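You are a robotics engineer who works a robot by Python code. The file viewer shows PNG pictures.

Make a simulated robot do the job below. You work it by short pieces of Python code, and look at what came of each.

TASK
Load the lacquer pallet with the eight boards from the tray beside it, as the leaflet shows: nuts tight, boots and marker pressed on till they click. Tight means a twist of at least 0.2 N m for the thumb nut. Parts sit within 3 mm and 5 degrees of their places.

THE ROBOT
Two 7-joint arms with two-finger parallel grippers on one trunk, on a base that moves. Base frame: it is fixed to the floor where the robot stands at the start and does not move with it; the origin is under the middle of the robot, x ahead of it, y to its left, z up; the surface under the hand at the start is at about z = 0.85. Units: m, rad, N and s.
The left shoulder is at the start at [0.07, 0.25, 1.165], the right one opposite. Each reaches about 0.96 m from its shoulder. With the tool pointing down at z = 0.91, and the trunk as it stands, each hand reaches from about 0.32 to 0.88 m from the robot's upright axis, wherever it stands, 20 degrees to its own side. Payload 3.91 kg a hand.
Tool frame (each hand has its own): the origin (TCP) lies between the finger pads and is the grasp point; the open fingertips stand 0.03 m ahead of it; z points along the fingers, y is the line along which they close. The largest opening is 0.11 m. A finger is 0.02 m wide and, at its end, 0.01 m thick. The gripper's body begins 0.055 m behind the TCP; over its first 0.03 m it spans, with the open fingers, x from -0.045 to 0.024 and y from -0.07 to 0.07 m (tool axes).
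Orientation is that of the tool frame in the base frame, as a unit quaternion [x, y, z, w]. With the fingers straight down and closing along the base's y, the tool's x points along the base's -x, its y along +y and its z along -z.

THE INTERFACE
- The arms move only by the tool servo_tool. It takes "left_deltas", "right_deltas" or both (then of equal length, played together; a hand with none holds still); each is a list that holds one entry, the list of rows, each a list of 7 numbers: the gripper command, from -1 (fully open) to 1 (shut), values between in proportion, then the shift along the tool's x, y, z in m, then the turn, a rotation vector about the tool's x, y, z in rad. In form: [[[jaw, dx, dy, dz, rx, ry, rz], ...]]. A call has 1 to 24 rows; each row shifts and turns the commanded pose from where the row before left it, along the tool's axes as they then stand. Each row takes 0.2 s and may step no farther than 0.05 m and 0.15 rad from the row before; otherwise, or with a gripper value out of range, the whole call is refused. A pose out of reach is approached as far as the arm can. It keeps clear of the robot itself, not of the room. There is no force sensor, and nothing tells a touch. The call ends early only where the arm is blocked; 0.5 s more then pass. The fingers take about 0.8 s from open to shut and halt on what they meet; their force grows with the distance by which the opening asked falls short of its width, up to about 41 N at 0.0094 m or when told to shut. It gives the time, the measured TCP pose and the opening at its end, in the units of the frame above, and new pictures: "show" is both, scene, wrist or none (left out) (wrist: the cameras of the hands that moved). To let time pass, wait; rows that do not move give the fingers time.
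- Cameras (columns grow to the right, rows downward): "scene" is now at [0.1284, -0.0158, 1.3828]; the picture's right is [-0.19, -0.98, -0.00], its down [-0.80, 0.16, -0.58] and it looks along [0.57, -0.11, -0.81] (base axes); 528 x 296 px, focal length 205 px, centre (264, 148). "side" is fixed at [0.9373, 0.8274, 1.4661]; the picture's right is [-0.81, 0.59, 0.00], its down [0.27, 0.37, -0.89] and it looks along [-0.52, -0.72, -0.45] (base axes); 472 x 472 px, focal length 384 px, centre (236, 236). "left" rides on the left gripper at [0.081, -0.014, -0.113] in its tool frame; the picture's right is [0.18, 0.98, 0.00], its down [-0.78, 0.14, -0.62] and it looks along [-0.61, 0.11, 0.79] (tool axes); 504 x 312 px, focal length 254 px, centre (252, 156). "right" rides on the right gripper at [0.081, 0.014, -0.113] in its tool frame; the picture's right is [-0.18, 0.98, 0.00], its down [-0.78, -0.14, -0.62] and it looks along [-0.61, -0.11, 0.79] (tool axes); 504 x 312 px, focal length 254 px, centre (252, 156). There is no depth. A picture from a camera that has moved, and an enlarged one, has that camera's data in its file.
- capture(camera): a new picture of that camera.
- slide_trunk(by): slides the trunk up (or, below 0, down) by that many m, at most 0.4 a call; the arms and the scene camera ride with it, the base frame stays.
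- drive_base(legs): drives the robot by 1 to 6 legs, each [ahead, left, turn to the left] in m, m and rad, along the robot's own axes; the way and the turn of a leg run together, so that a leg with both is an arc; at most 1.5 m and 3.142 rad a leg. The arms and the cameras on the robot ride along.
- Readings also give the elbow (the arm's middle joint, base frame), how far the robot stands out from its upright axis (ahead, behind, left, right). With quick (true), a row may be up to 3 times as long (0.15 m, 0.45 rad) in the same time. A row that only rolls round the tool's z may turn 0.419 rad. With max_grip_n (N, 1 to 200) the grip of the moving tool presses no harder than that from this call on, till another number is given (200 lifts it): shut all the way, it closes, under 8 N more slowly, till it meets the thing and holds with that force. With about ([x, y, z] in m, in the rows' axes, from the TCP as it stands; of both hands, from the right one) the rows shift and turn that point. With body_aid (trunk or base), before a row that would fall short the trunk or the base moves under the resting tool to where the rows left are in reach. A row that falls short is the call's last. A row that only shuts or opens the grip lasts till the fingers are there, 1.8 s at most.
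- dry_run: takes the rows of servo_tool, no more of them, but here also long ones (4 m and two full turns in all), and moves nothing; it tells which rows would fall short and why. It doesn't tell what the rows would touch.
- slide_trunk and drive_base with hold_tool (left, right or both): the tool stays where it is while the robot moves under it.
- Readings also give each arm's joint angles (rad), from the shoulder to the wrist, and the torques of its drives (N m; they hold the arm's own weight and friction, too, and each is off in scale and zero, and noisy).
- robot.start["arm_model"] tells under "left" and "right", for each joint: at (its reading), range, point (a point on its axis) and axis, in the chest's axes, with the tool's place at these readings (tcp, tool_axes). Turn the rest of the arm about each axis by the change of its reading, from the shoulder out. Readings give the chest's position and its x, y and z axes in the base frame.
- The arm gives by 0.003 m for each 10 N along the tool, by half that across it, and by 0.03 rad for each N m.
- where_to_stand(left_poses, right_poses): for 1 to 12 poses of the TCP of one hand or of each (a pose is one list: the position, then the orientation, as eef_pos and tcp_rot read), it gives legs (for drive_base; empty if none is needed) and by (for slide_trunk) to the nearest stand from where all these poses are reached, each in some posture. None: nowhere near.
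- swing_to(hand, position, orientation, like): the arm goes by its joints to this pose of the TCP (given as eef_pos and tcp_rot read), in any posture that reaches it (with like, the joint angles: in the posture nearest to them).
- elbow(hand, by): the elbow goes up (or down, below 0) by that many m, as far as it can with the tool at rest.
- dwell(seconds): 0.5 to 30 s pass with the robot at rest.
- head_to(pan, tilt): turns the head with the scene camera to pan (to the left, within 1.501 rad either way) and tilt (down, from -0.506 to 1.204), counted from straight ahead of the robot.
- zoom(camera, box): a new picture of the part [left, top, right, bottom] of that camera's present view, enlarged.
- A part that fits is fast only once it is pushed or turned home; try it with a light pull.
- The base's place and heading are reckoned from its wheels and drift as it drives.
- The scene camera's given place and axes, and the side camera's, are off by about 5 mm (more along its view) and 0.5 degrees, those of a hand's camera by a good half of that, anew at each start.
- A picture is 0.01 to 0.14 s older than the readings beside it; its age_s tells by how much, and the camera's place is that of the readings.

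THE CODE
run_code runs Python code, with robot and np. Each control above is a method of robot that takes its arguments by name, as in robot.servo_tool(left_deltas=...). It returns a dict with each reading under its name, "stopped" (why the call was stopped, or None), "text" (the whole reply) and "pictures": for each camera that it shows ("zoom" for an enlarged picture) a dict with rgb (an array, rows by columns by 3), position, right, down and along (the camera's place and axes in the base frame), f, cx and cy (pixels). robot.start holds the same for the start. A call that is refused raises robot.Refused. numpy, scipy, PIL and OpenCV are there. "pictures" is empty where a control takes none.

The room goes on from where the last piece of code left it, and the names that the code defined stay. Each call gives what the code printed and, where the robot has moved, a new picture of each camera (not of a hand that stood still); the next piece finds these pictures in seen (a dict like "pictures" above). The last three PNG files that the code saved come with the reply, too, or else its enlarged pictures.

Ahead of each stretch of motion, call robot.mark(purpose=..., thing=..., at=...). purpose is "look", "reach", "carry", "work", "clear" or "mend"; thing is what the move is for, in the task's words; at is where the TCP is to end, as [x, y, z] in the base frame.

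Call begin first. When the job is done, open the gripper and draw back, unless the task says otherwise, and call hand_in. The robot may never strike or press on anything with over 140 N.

Request:
begin()

```text
The code runs in /workdir/runs/start0.
time: 0.0
left_eef_pos: [0.5657, 0.1186, 1.1392]
left_tcp_rot: [-0.001, 1.0, 0.001, -0.001]
left_grip_width: 0.1101
left_joint angles: [1.602, 0.518, -1.173, 1.716, -1.48, 1.974, -1.92]
left_joint torques: [14.13, -0.66, 6.42, -0.09, -0.03, -0.11, -0.18]
left_elbow: [0.4251, 0.4341, 1.185]
right_eef_pos: [0.4324, -0.3848, 1.1548]
right_tcp_rot: [0.0, 1.0, 0.0, -0.001]
right_grip_width: 0.1099
right_joint angles: [1.648, 1.279, -1.117, 2.089, -1.272, 2.011, -2.262]
right_joint torques: [13.16, 0.33, 6.71, -1.93, 0.08, -0.17, 0.24]
right_elbow: [0.201, -0.6294, 1.1845]
trunk travel left (down, up): [-0.6, 0.34]
robot x, y, heading: [0.0015, -0.0012, 0.0]
stands out: [0.616, 0.29, 0.511, 0.708]
chest position: [0.0042, -0.0006, 1.1641]
chest axes: [[1.0, 0.0, -0.0036], [0.0, 1.0, 0.001], [0.0036, -0.001, 1.0]]
head pan, tilt: [-0.194, 0.948]
at 0 s; pictures: scene, right, left, side
```

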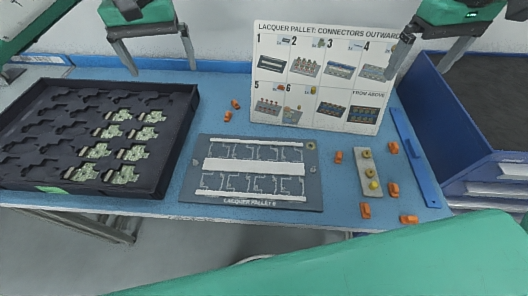

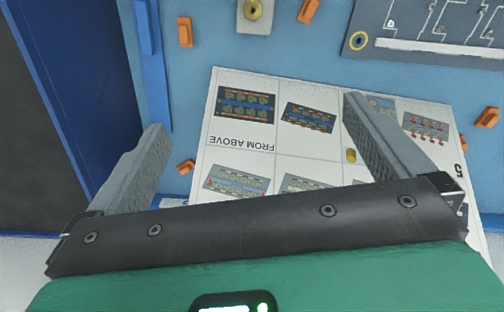

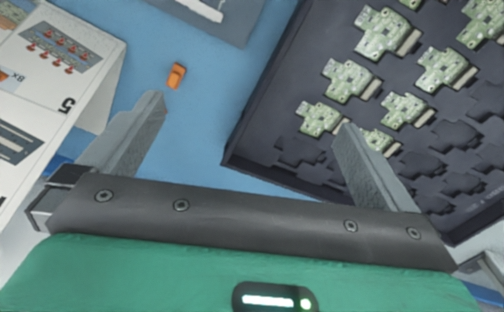

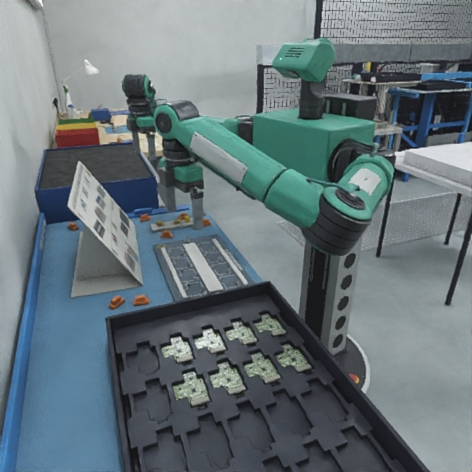

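```python
from PIL import Image
import cv2
print(robot.start.keys())
def save(p,name):
    Image.fromarray(np.asarray(p['rgb']).astype(np.uint8)).save(name)
r=robot.zoom(camera='scene',box=[240,10,410,145]); z=r['pictures']['zoom']; print(z['rgb'].shape,{k:v for k,v in z.items() if k!='rgb'})
save(z,'a.png')
r=robot.zoom(camera='scene',box=[170,120,340,220]); save(r['pictures']['zoom'],'b.png')
r=robot.zoom(camera='scene',box=[320,100,460,230]); save(r['pictures']['zoom'],'c.png')
print(robot.start['arm_model'])
```

```text
dict_keys(['stopped', 'text', 'time', 'left_eef_pos', 'left_tcp_rot', 'left_grip_width', 'left_joint angles', 'left_joint torques', 'left_elbow', 'right_eef_pos', 'right_tcp_rot', 'right_grip_width', 'right_joint angles', 'right_joint torques', 'right_elbow', 'trunk travel left (down, up)', 'robot x, y, heading', 'stands out', 'chest position', 'chest axes', 'head pan, tilt', 'pictures', 'arm_model'])
(296, 528, 3) {'position': array([ 0.1284, -0.0158,  1.3828]), 'right': array([-1.930e-01, -9.812e-01, -3.000e-04]), 'down': array([-0.7988,  0.1573, -0.5807]), 'along': array([ 0.5698, -0.1118, -0.8141]), 'f': 449.3, 'cx': 130.3, 'cy': 302.6, 'age_s': 0.031}
{'left': {'at': [1.60256, 0.51836, -1.17338, 1.71636, -1.48039, 1.97397, -1.92004], 'range': [[-1.15192, 2.96706], [-0.40143, 2.56563], [-2.56563, 2.56563], [0.03491, 2.51327], [-2.86234, 2.86234], [-2.00713, 2.00713], [-3.00197, 3.00197]], 'point': [[0.0658, 0.1756, 0.0004], [0.0658, 0.2512, 0.0003], [0.17, 0.3106, 0.0039], [0.4219, 0.4334, 0.0205], [0.4774, 0.3385, 0.069], [0.5559, 0.1212, 0.1684], [0.5563, 0.1211, 0.1134]], 'axis': [[0.0, -1.0, 0.001], [-0.0353, 0.001, 0.9994], [-0.8681, -0.4955, -0.0302], [0.2242, -0.3371, -0.9144], [-0.3123, 0.8639, -0.3951], [0.9396, 0.3422, 0.0055], [-0.0062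, 0.001, 1.0]], 'slides': [False, False, False, False, False, False, False], 'tcp': [0.5571, 0.121, -0.0216], 'tool_axes': [[-1.0, -0.0001, -0.0062], [-0.0001, 1.0, -0.001], [0.0062, -0.001, -1.0]]}, 'right': {'at': [1.64759, 1.28002, -1.11631, 2.08846, -1.272, 2.01062, -2.26177], 'range': [[-1.15192, 2.96706], [-0.40143, 2.56563], [-2.56563, 2.56563], [0.03491, 2.51327], [-2.86234, 2.86234], [-2.00713, 2.00713], [-3.00197, 3.00197]], 'point': [[0.0658, -0.1732, 0.0007], [0.0658, -0.2488, 0.0008], [0.1001, -0.3638, 0.0037], [0.1966, -0.6269, 0.0206], [0.2776, -0.5583, 0.0767], [0.4219, -0.3826, 0.1844], [0.4223, -0.3826, 0.1294]], 'axis': [[0.0, -1.0, 0.001], [0.0804, -0.001, -0.9968], [0.2858, -0.958, 0.024], [-0.4914, -0.125, 0.8619], [0.5735, 0.6984, 0.4283], [-0.7711, 0.6367, -0.0058], [0.0063, -0.0015, -1.0]], 'slides': [False, False, False, False, False, False, False], 'tcp': [0.4231, -0.3828, -0.0056], 'tool_axes': [[-1.0, -0.0006, -0.0063], [-0.0006, 1.0, -0.0015], [0.0063, -0.0015, -1.0]]}}
at 0 s; pictures: a.png, b.png, c.png
```

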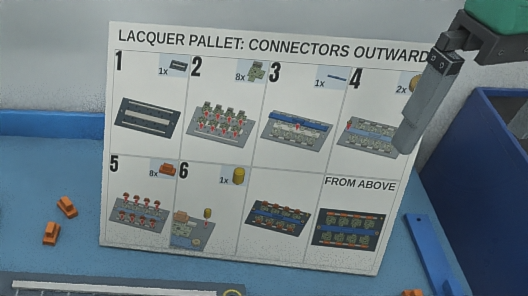

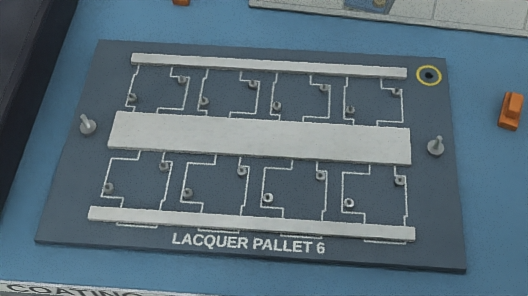

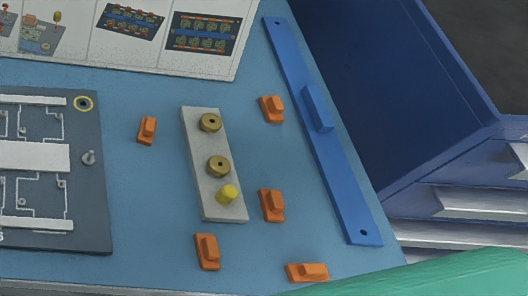

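```python
def zm(cam,box,name=None,scale=2):
    r=robot.zoom(camera=cam,box=[int(b) for b in box]); z=r['pictures']['zoom']
    if name:
        im=Image.fromarray(np.asarray(z['rgb']).astype(np.uint8))
        if scale!=1: im=im.resize((int(im.width*scale),int(im.height*scale)),Image.LANCZOS)
        im.save(name)
    return z
zm('scene',[250,32,325,85],'a.png');
zm('scene',[320,35,395,88],'b.png');
zm('scene',[248,78,320,128],'c.png');
```

```text
at 0 s; pictures: a.png, b.png, c.png
```

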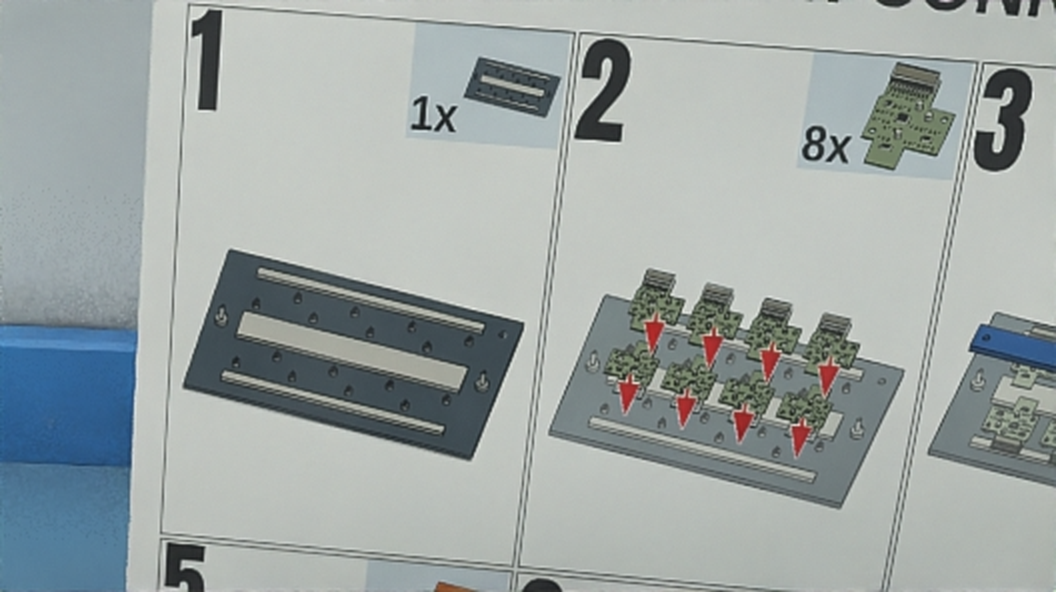

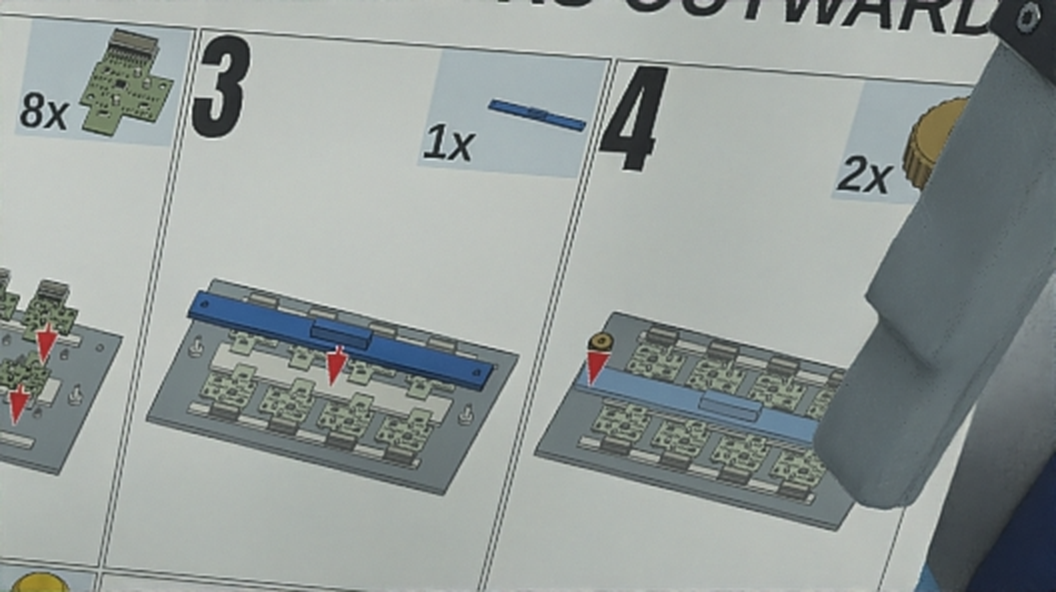

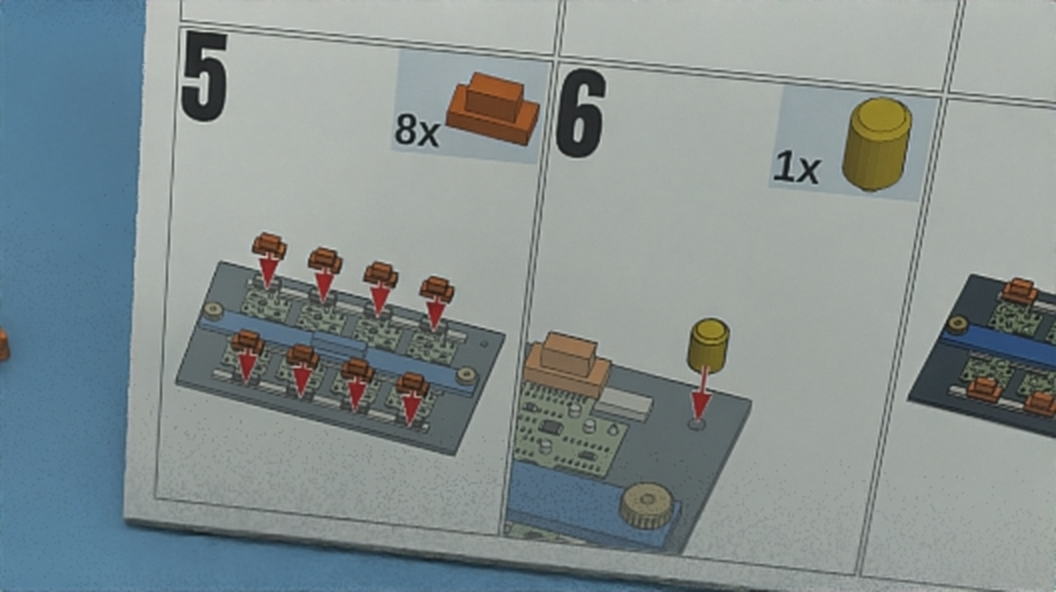

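```python
zm('scene',[310,85,385,135],'a.png');
zm('right',[200,65,350,160],'b.png');
zm('right',[190,130,350,210],'c.png');
```

```text
at 0 s; pictures: a.png, b.png, c.png
```

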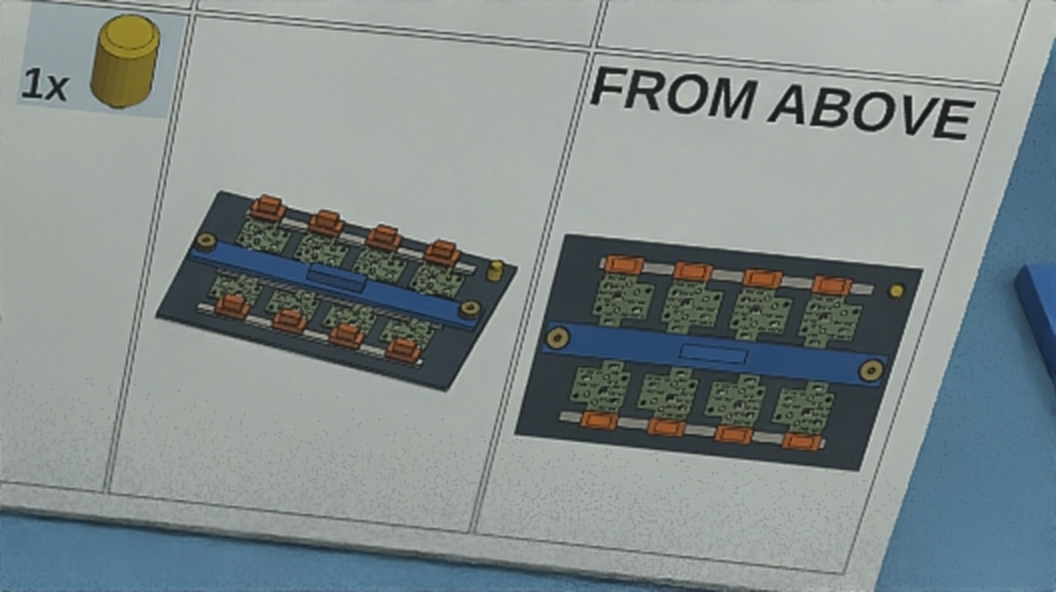

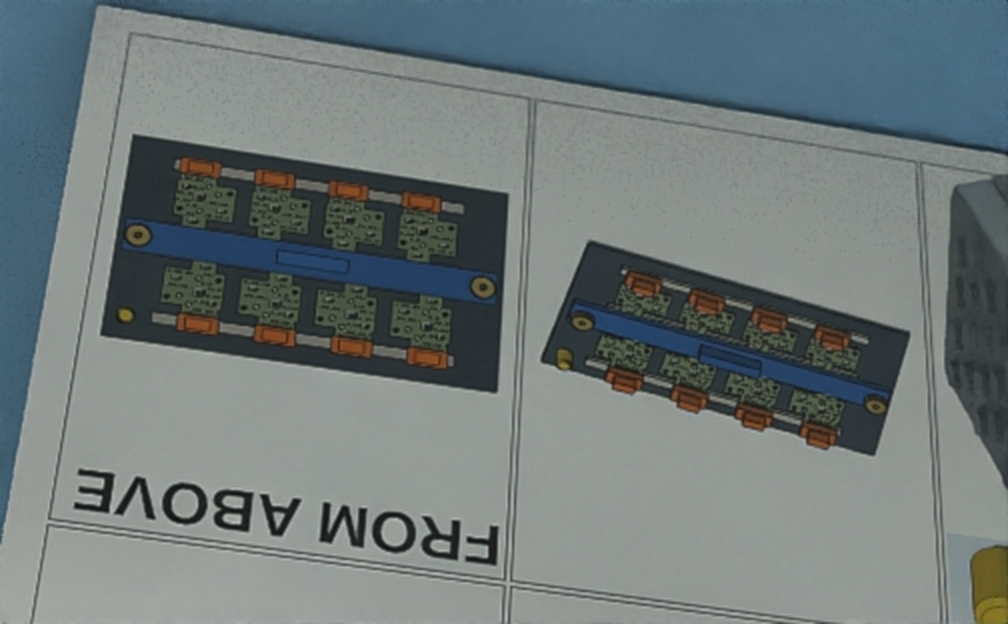

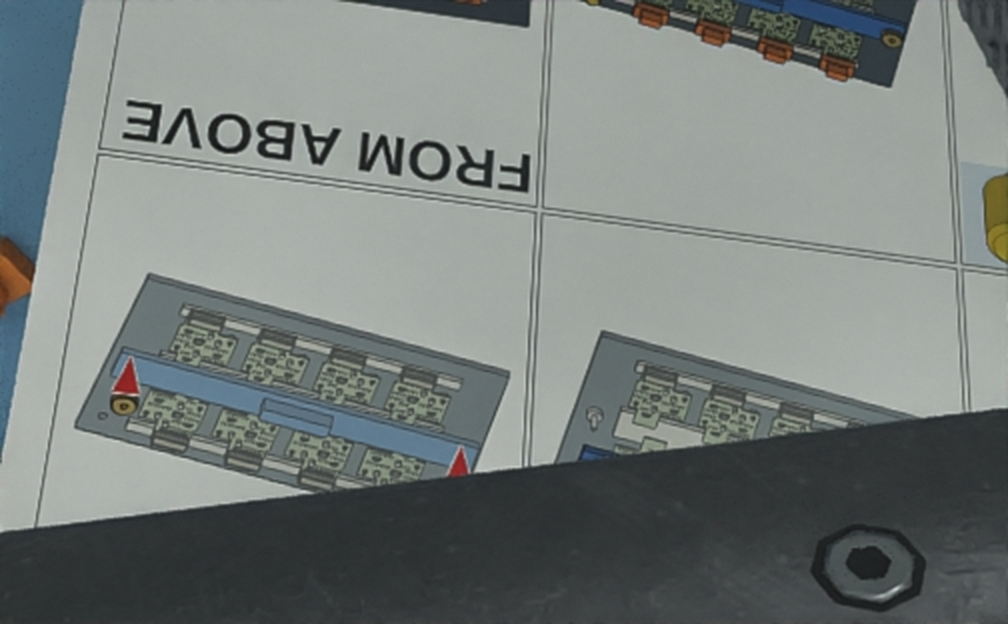

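```python
zL1=zm('left',[280,0,504,170],'a.png');
zS=zm('side',[150,290,330,420],'b.png');
zC=zm('scene',[55,95,185,195],'c.png');
```

```text
at 0 s; pictures: a.png, b.png, c.png
```

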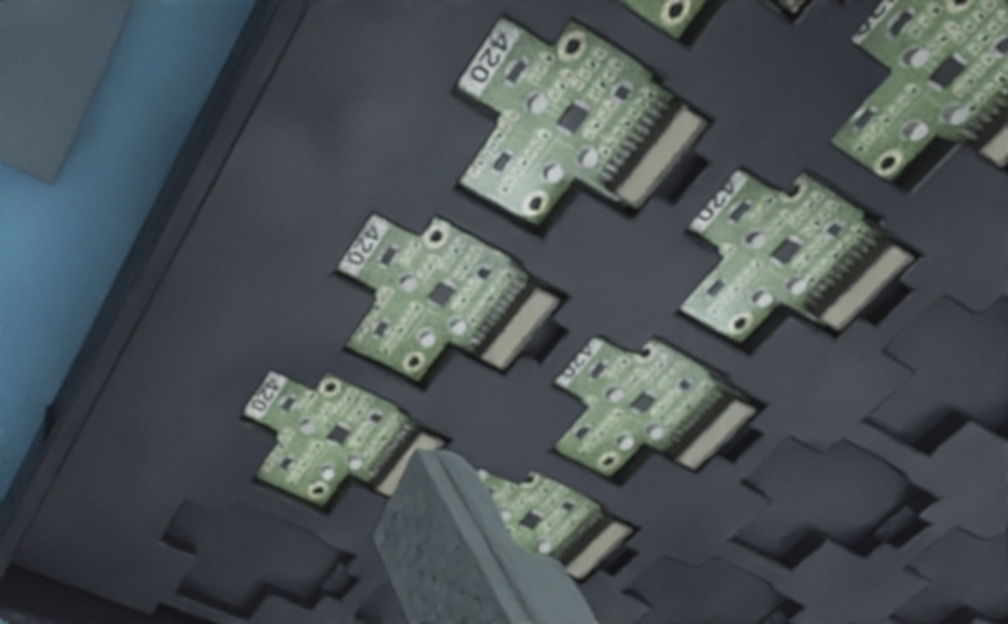

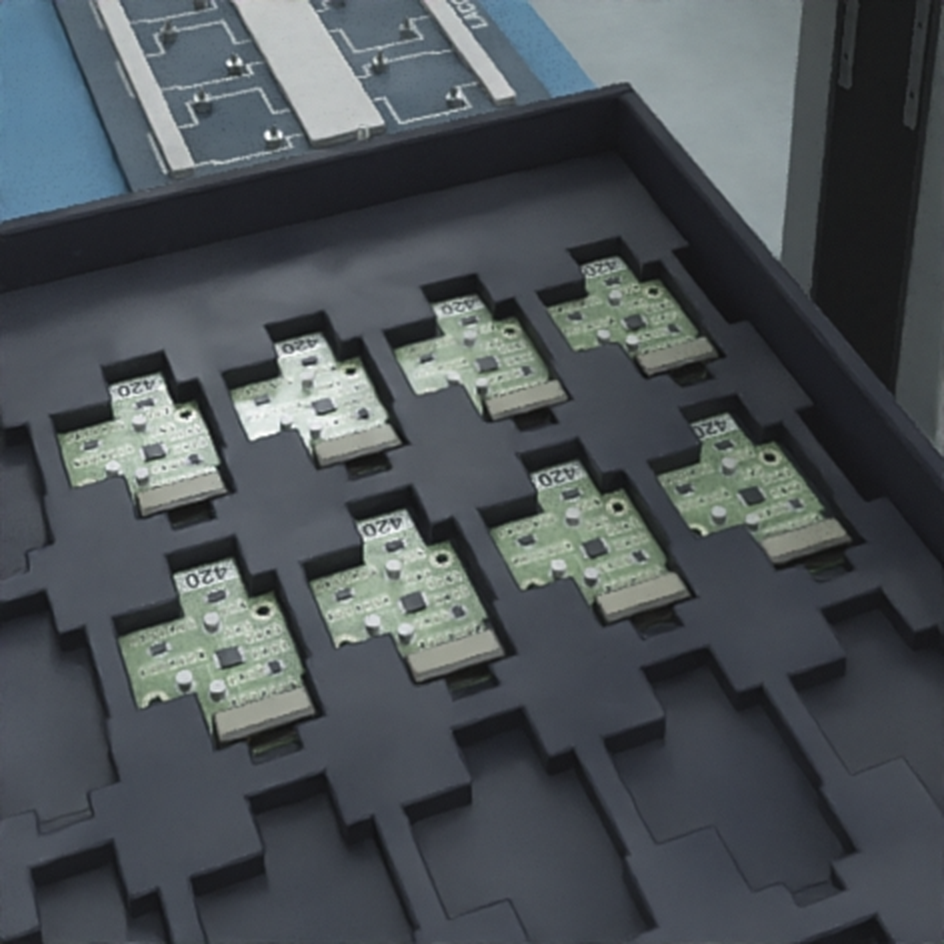

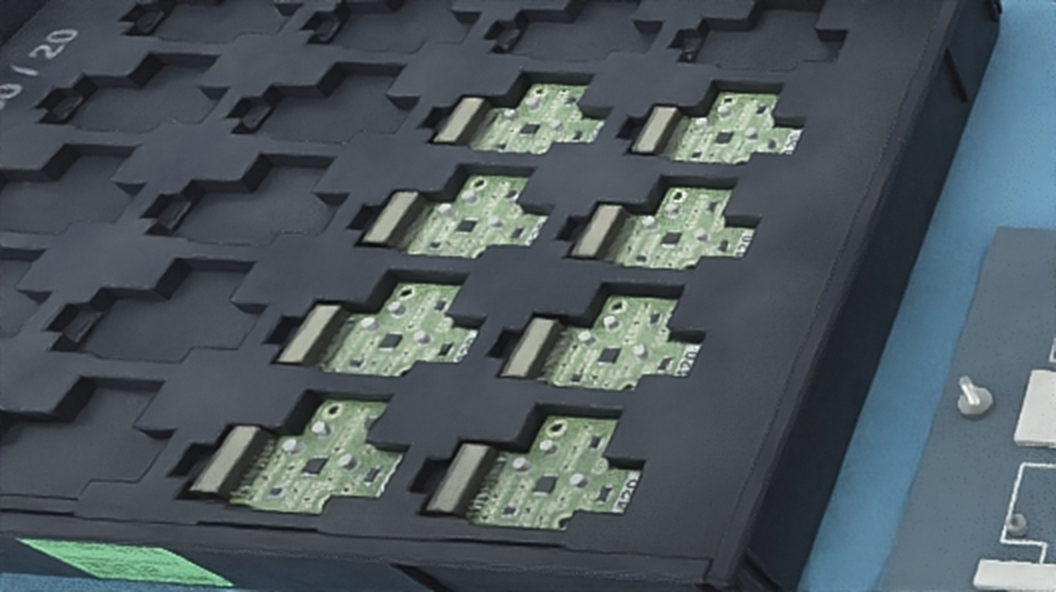

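```python
import numpy as np, cv2, pickle
from PIL import Image, ImageDraw
from scipy.spatial.transform import Rotation as Rot
from scipy.optimize import least_squares
np.set_printoptions(precision=4,suppress=True,linewidth=160)
def ray(p,u,v):
    d=np.array(p['along'])+(u-p['cx'])/p['f']*np.array(p['right'])+(v-p['cy'])/p['f']*np.array(p['down'])
    return np.array(p['position']),d/np.linalg.norm(d)
def onz(p,u,v,z):
    o,d=ray(p,u,v); return o+d*(z-o[2])/d[2]
def proj(p,P):
    q=np.asarray(P,float)-np.array(p['position'])
    w=q@np.array(p['along'])
    return np.stack([p['cx']+p['f']*(q@np.array(p['right']))/w,p['cy']+p['f']*(q@np.array(p['down']))/w],-1)
def tri(obs):
    A=np.zeros((3,3));b=np.zeros(3);rs=[]
    for p,u,v in obs:
        o,d=ray(p,u,v);M=np.eye(3)-np.outer(d,d);A+=M;b+=M@o;rs.append((o,M))
    X=np.linalg.solve(A,b)
    return X,[round(float(np.linalg.norm(M@(X-o)))*1000,1) for o,M in rs]
SZ={'scene':(528,296),'side':(472,472),'left':(504,312),'right':(504,312)}
def mosaic(cam,box=None,k=4):
    """sharp picture of a box, built from zooms, k px per original px"""
    W,H=SZ[cam]
    if box is None: box=[0,0,W,H]
    base=robot.capture(camera=cam)['pictures'][cam]
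    l,t,r_,b=box
    out=np.zeros((int((b-t)*k),int((r_-l)*k),3),np.uint8)
    P=dict(base);P['f']=base['f']*k;P['cx']=(base['cx']-l)*k;P['cy']=(base['cy']-t)*k
    tw,th=int(W/k),int(H/k)
    ys=list(range(t,b,th-2));xs=list(range(l,r_,tw-2))
    for y in ys:
        for x in xs:
            x0=min(x,W-tw);y0=min(y,H-th)
            z=robot.zoom(camera=cam,box=[x0,y0,x0+tw,y0+th])['pictures']['zoom']
            s=P['f']/z['f']
            M=np.array([[s,0,P['cx']-s*z['cx']+0.5*s-0.5],[0,s,P['cy']-s*z['cy']+0.5*s-0.5]])
            im=np.asarray(z['rgb']).astype(np.uint8)
            w=cv2.warpAffine(im,M,(out.shape[1],out.shape[0]),flags=cv2.INTER_LINEAR)
            m=cv2.warpAffine(np.full(im.shape[:2],255,np.uint8),M,(out.shape[1],out.shape[0]),flags=cv2.INTER_LINEAR)>254
            out[m]=w[m]
    P['rgb']=out
    return P
def ortho(p,x0,x1,y0,y1,z,res=0.0004,name=None,grid=0.01,marks=None):
    # up = +x, left = +y
    xs=np.arange(x1,x0,-res);ys=np.arange(y1,y0,-res)
    X,Y=np.meshgrid(xs,ys,indexing='ij')
    uv=proj(p,np.stack([X,Y,np.full_like(X,z)],-1))-0.5
    im=cv2.remap(np.asarray(p['rgb']).astype(np.uint8),uv[...,0].astype(np.float32),uv[...,1].astype(np.float32),cv2.INTER_CUBIC)
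    if name:
        I=Image.fromarray(im);d=ImageDraw.Draw(I)
        if grid:
            for x in np.arange(np.ceil(x0/grid)*grid,x1,grid):
                v=(x1-x)/res;d.line([(0,v),(8,v)],fill=(255,255,0));d.text((10,v-5),'%.0f'%(x*1000),fill=(255,255,0))
            for y in np.arange(np.ceil(y0/grid)*grid,y1,grid):
                u=(y1-y)/res;d.line([(u,0),(u,8)],fill=(255,255,0));d.text((u-9,10),'%.0f'%(y*1000),fill=(255,255,0))
        for m in (marks if marks is not None else []):
            u=(y1-m[1])/res;v=(x1-m[0])/res
            d.line([(u-5,v),(u+5,v)],fill=(255,0,0));d.line([(u,v-5),(u,v+5)],fill=(255,0,0))
        I.save(name)
    return im
t0=robot.start['time']
S0=mosaic('scene',[0,60,470,240],k=5)
print(S0['rgb'].shape)
ortho(S0,0.25,0.7,-0.5,0.1,0.855,res=0.0005,name='a.png',grid=0.02);
ortho(S0,0.25,0.75,0.0,0.6,0.87,res=0.0005,name='b.png',grid=0.02);
print(robot.capture(camera='scene')['text'])
```

```text
(900, 2350, 3)
taken
at 0 s; pictures: a.png, b.png
```

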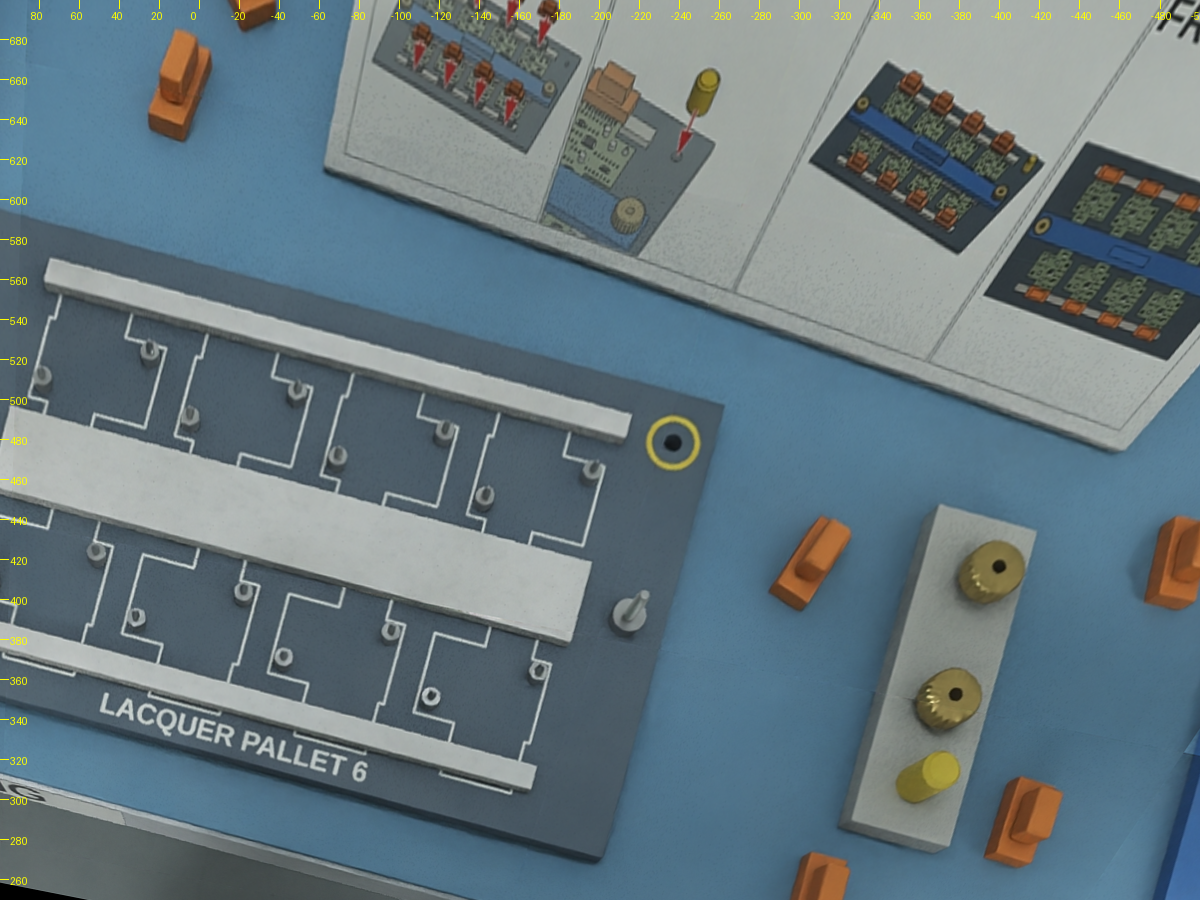

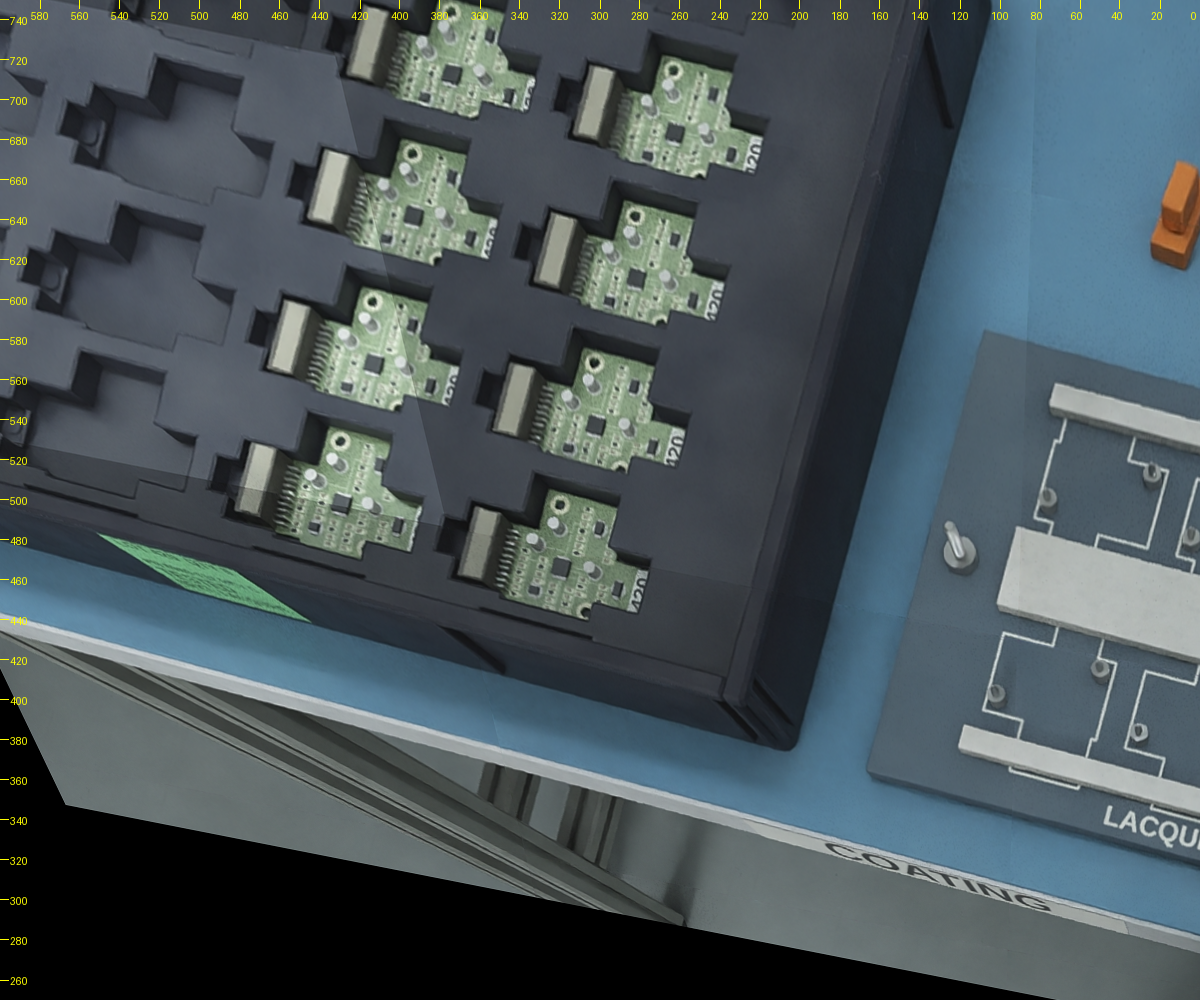

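```python
D0=mosaic('side',[60,190,350,440],k=5)
L0=mosaic('left',[0,0,504,210],k=4)
R0=mosaic('right',[100,0,504,210],k=4)
save(D0,'a.png');save(L0,'b.png');save(R0,'c.png')
for P in (S0,D0,L0,R0): print({k:v for k,v in P.items() if k!='rgb'})
```

```text
{'position': array([ 0.1284, -0.0158,  1.3828]), 'right': array([-0.193 , -0.9812, -0.0003]), 'down': array([-0.7988,  0.1573, -0.5807]), 'along': array([ 0.5698, -0.1118, -0.8141]), 'f': 1024.5, 'cx': 1320.0, 'cy': 440.0, 'age_s': 0.031}
{'position': array([0.9373, 0.8274, 1.4661]), 'right': array([-0.809 ,  0.5878,  0.    ]), 'down': array([ 0.2668,  0.3672, -0.891 ]), 'along': array([-0.5238, -0.7208, -0.4539]), 'f': 1917.5, 'cx': 880.0, 'cy': 230.0, 'age_s': 0.096}
{'position': array([0.485 , 0.1048, 1.2514]), 'right': array([-0.178 ,  0.9841,  0.0025]), 'down': array([0.776 , 0.1388, 0.6153]), 'along': array([ 0.6052,  0.1114, -0.7883]), 'f': 1017.2, 'cx': 1008.0, 'cy': 624.0, 'age_s': 0.051}
{'position': array([ 0.351 , -0.3712,  1.268 ]), 'right': array([0.177 , 0.9842, 0.0011]), 'down': array([ 0.7768, -0.1403,  0.6138]), 'along': array([ 0.6043, -0.1078, -0.7894]), 'f': 1017.2, 'cx': 608.0, 'cy': 624.0, 'age_s': 0.036}
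at 0 s; pictures: a.png, c.png
```

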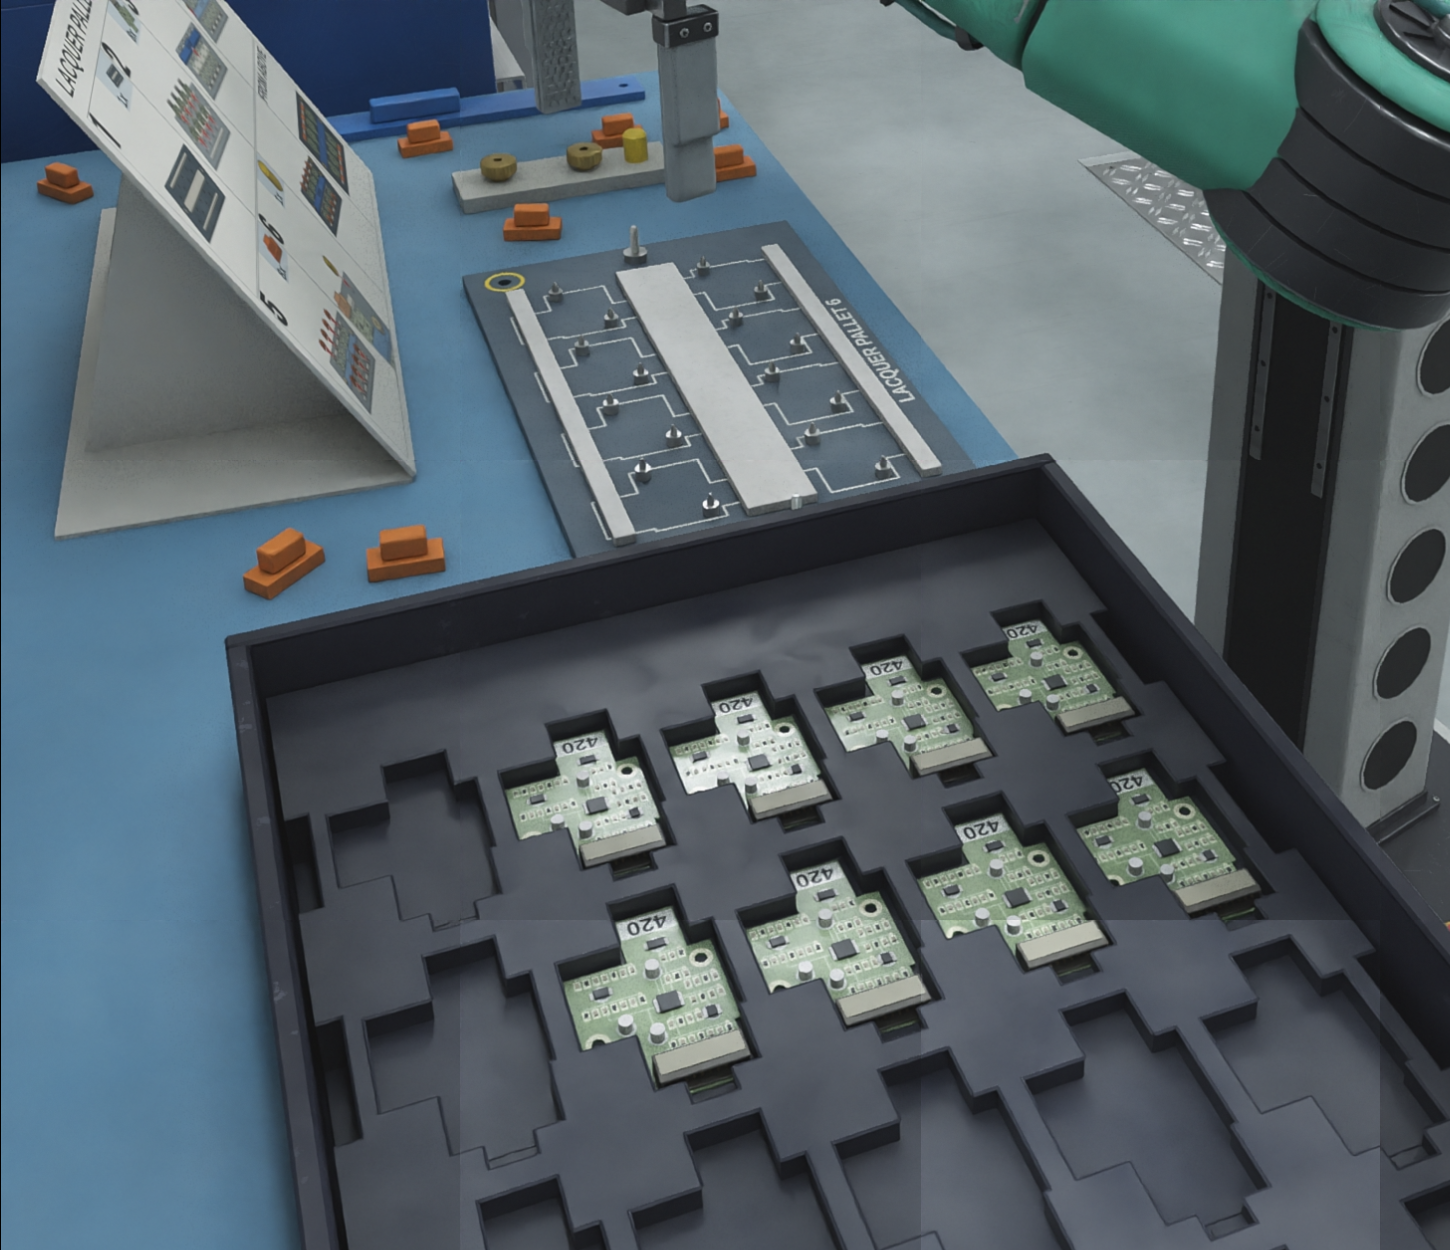

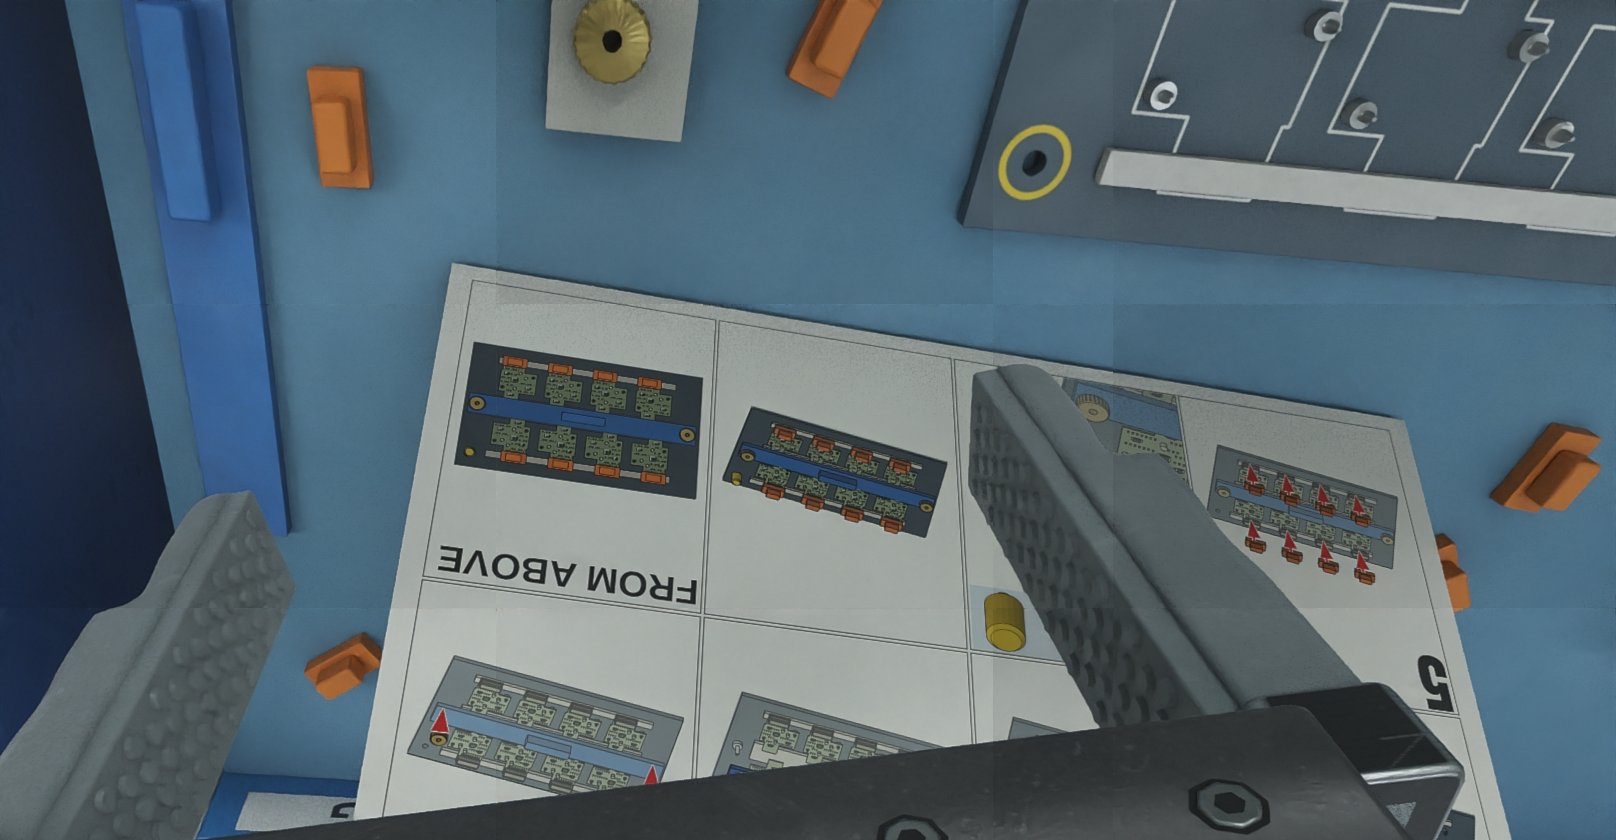

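```python
def crop(P,box,s=1.0):
    l,t,r_,b=box
    im=np.asarray(P['rgb']).astype(np.uint8)[t:b,l:r_]
    Q=dict(P)
    if s!=1: im=cv2.resize(im,(int(round(im.shape[1]*s)),int(round(im.shape[0]*s))),interpolation=cv2.INTER_CUBIC if s>1 else cv2.INTER_AREA)
    Q['rgb']=im;Q['f']=P['f']*s;Q['cx']=(P['cx']-l)*s;Q['cy']=(P['cy']-t)*s
    return Q
L0a=crop(L0,[600,0,2016,700]);save(L0a,'a.png')
S0a=crop(S0,[850,100,2350,880]);save(S0a,'b.png')
S0b=crop(S0,[0,50,1250,800]);save(S0b,'c.png')
```

```text
at 0 s; pictures: a.png, b.png, c.png
```

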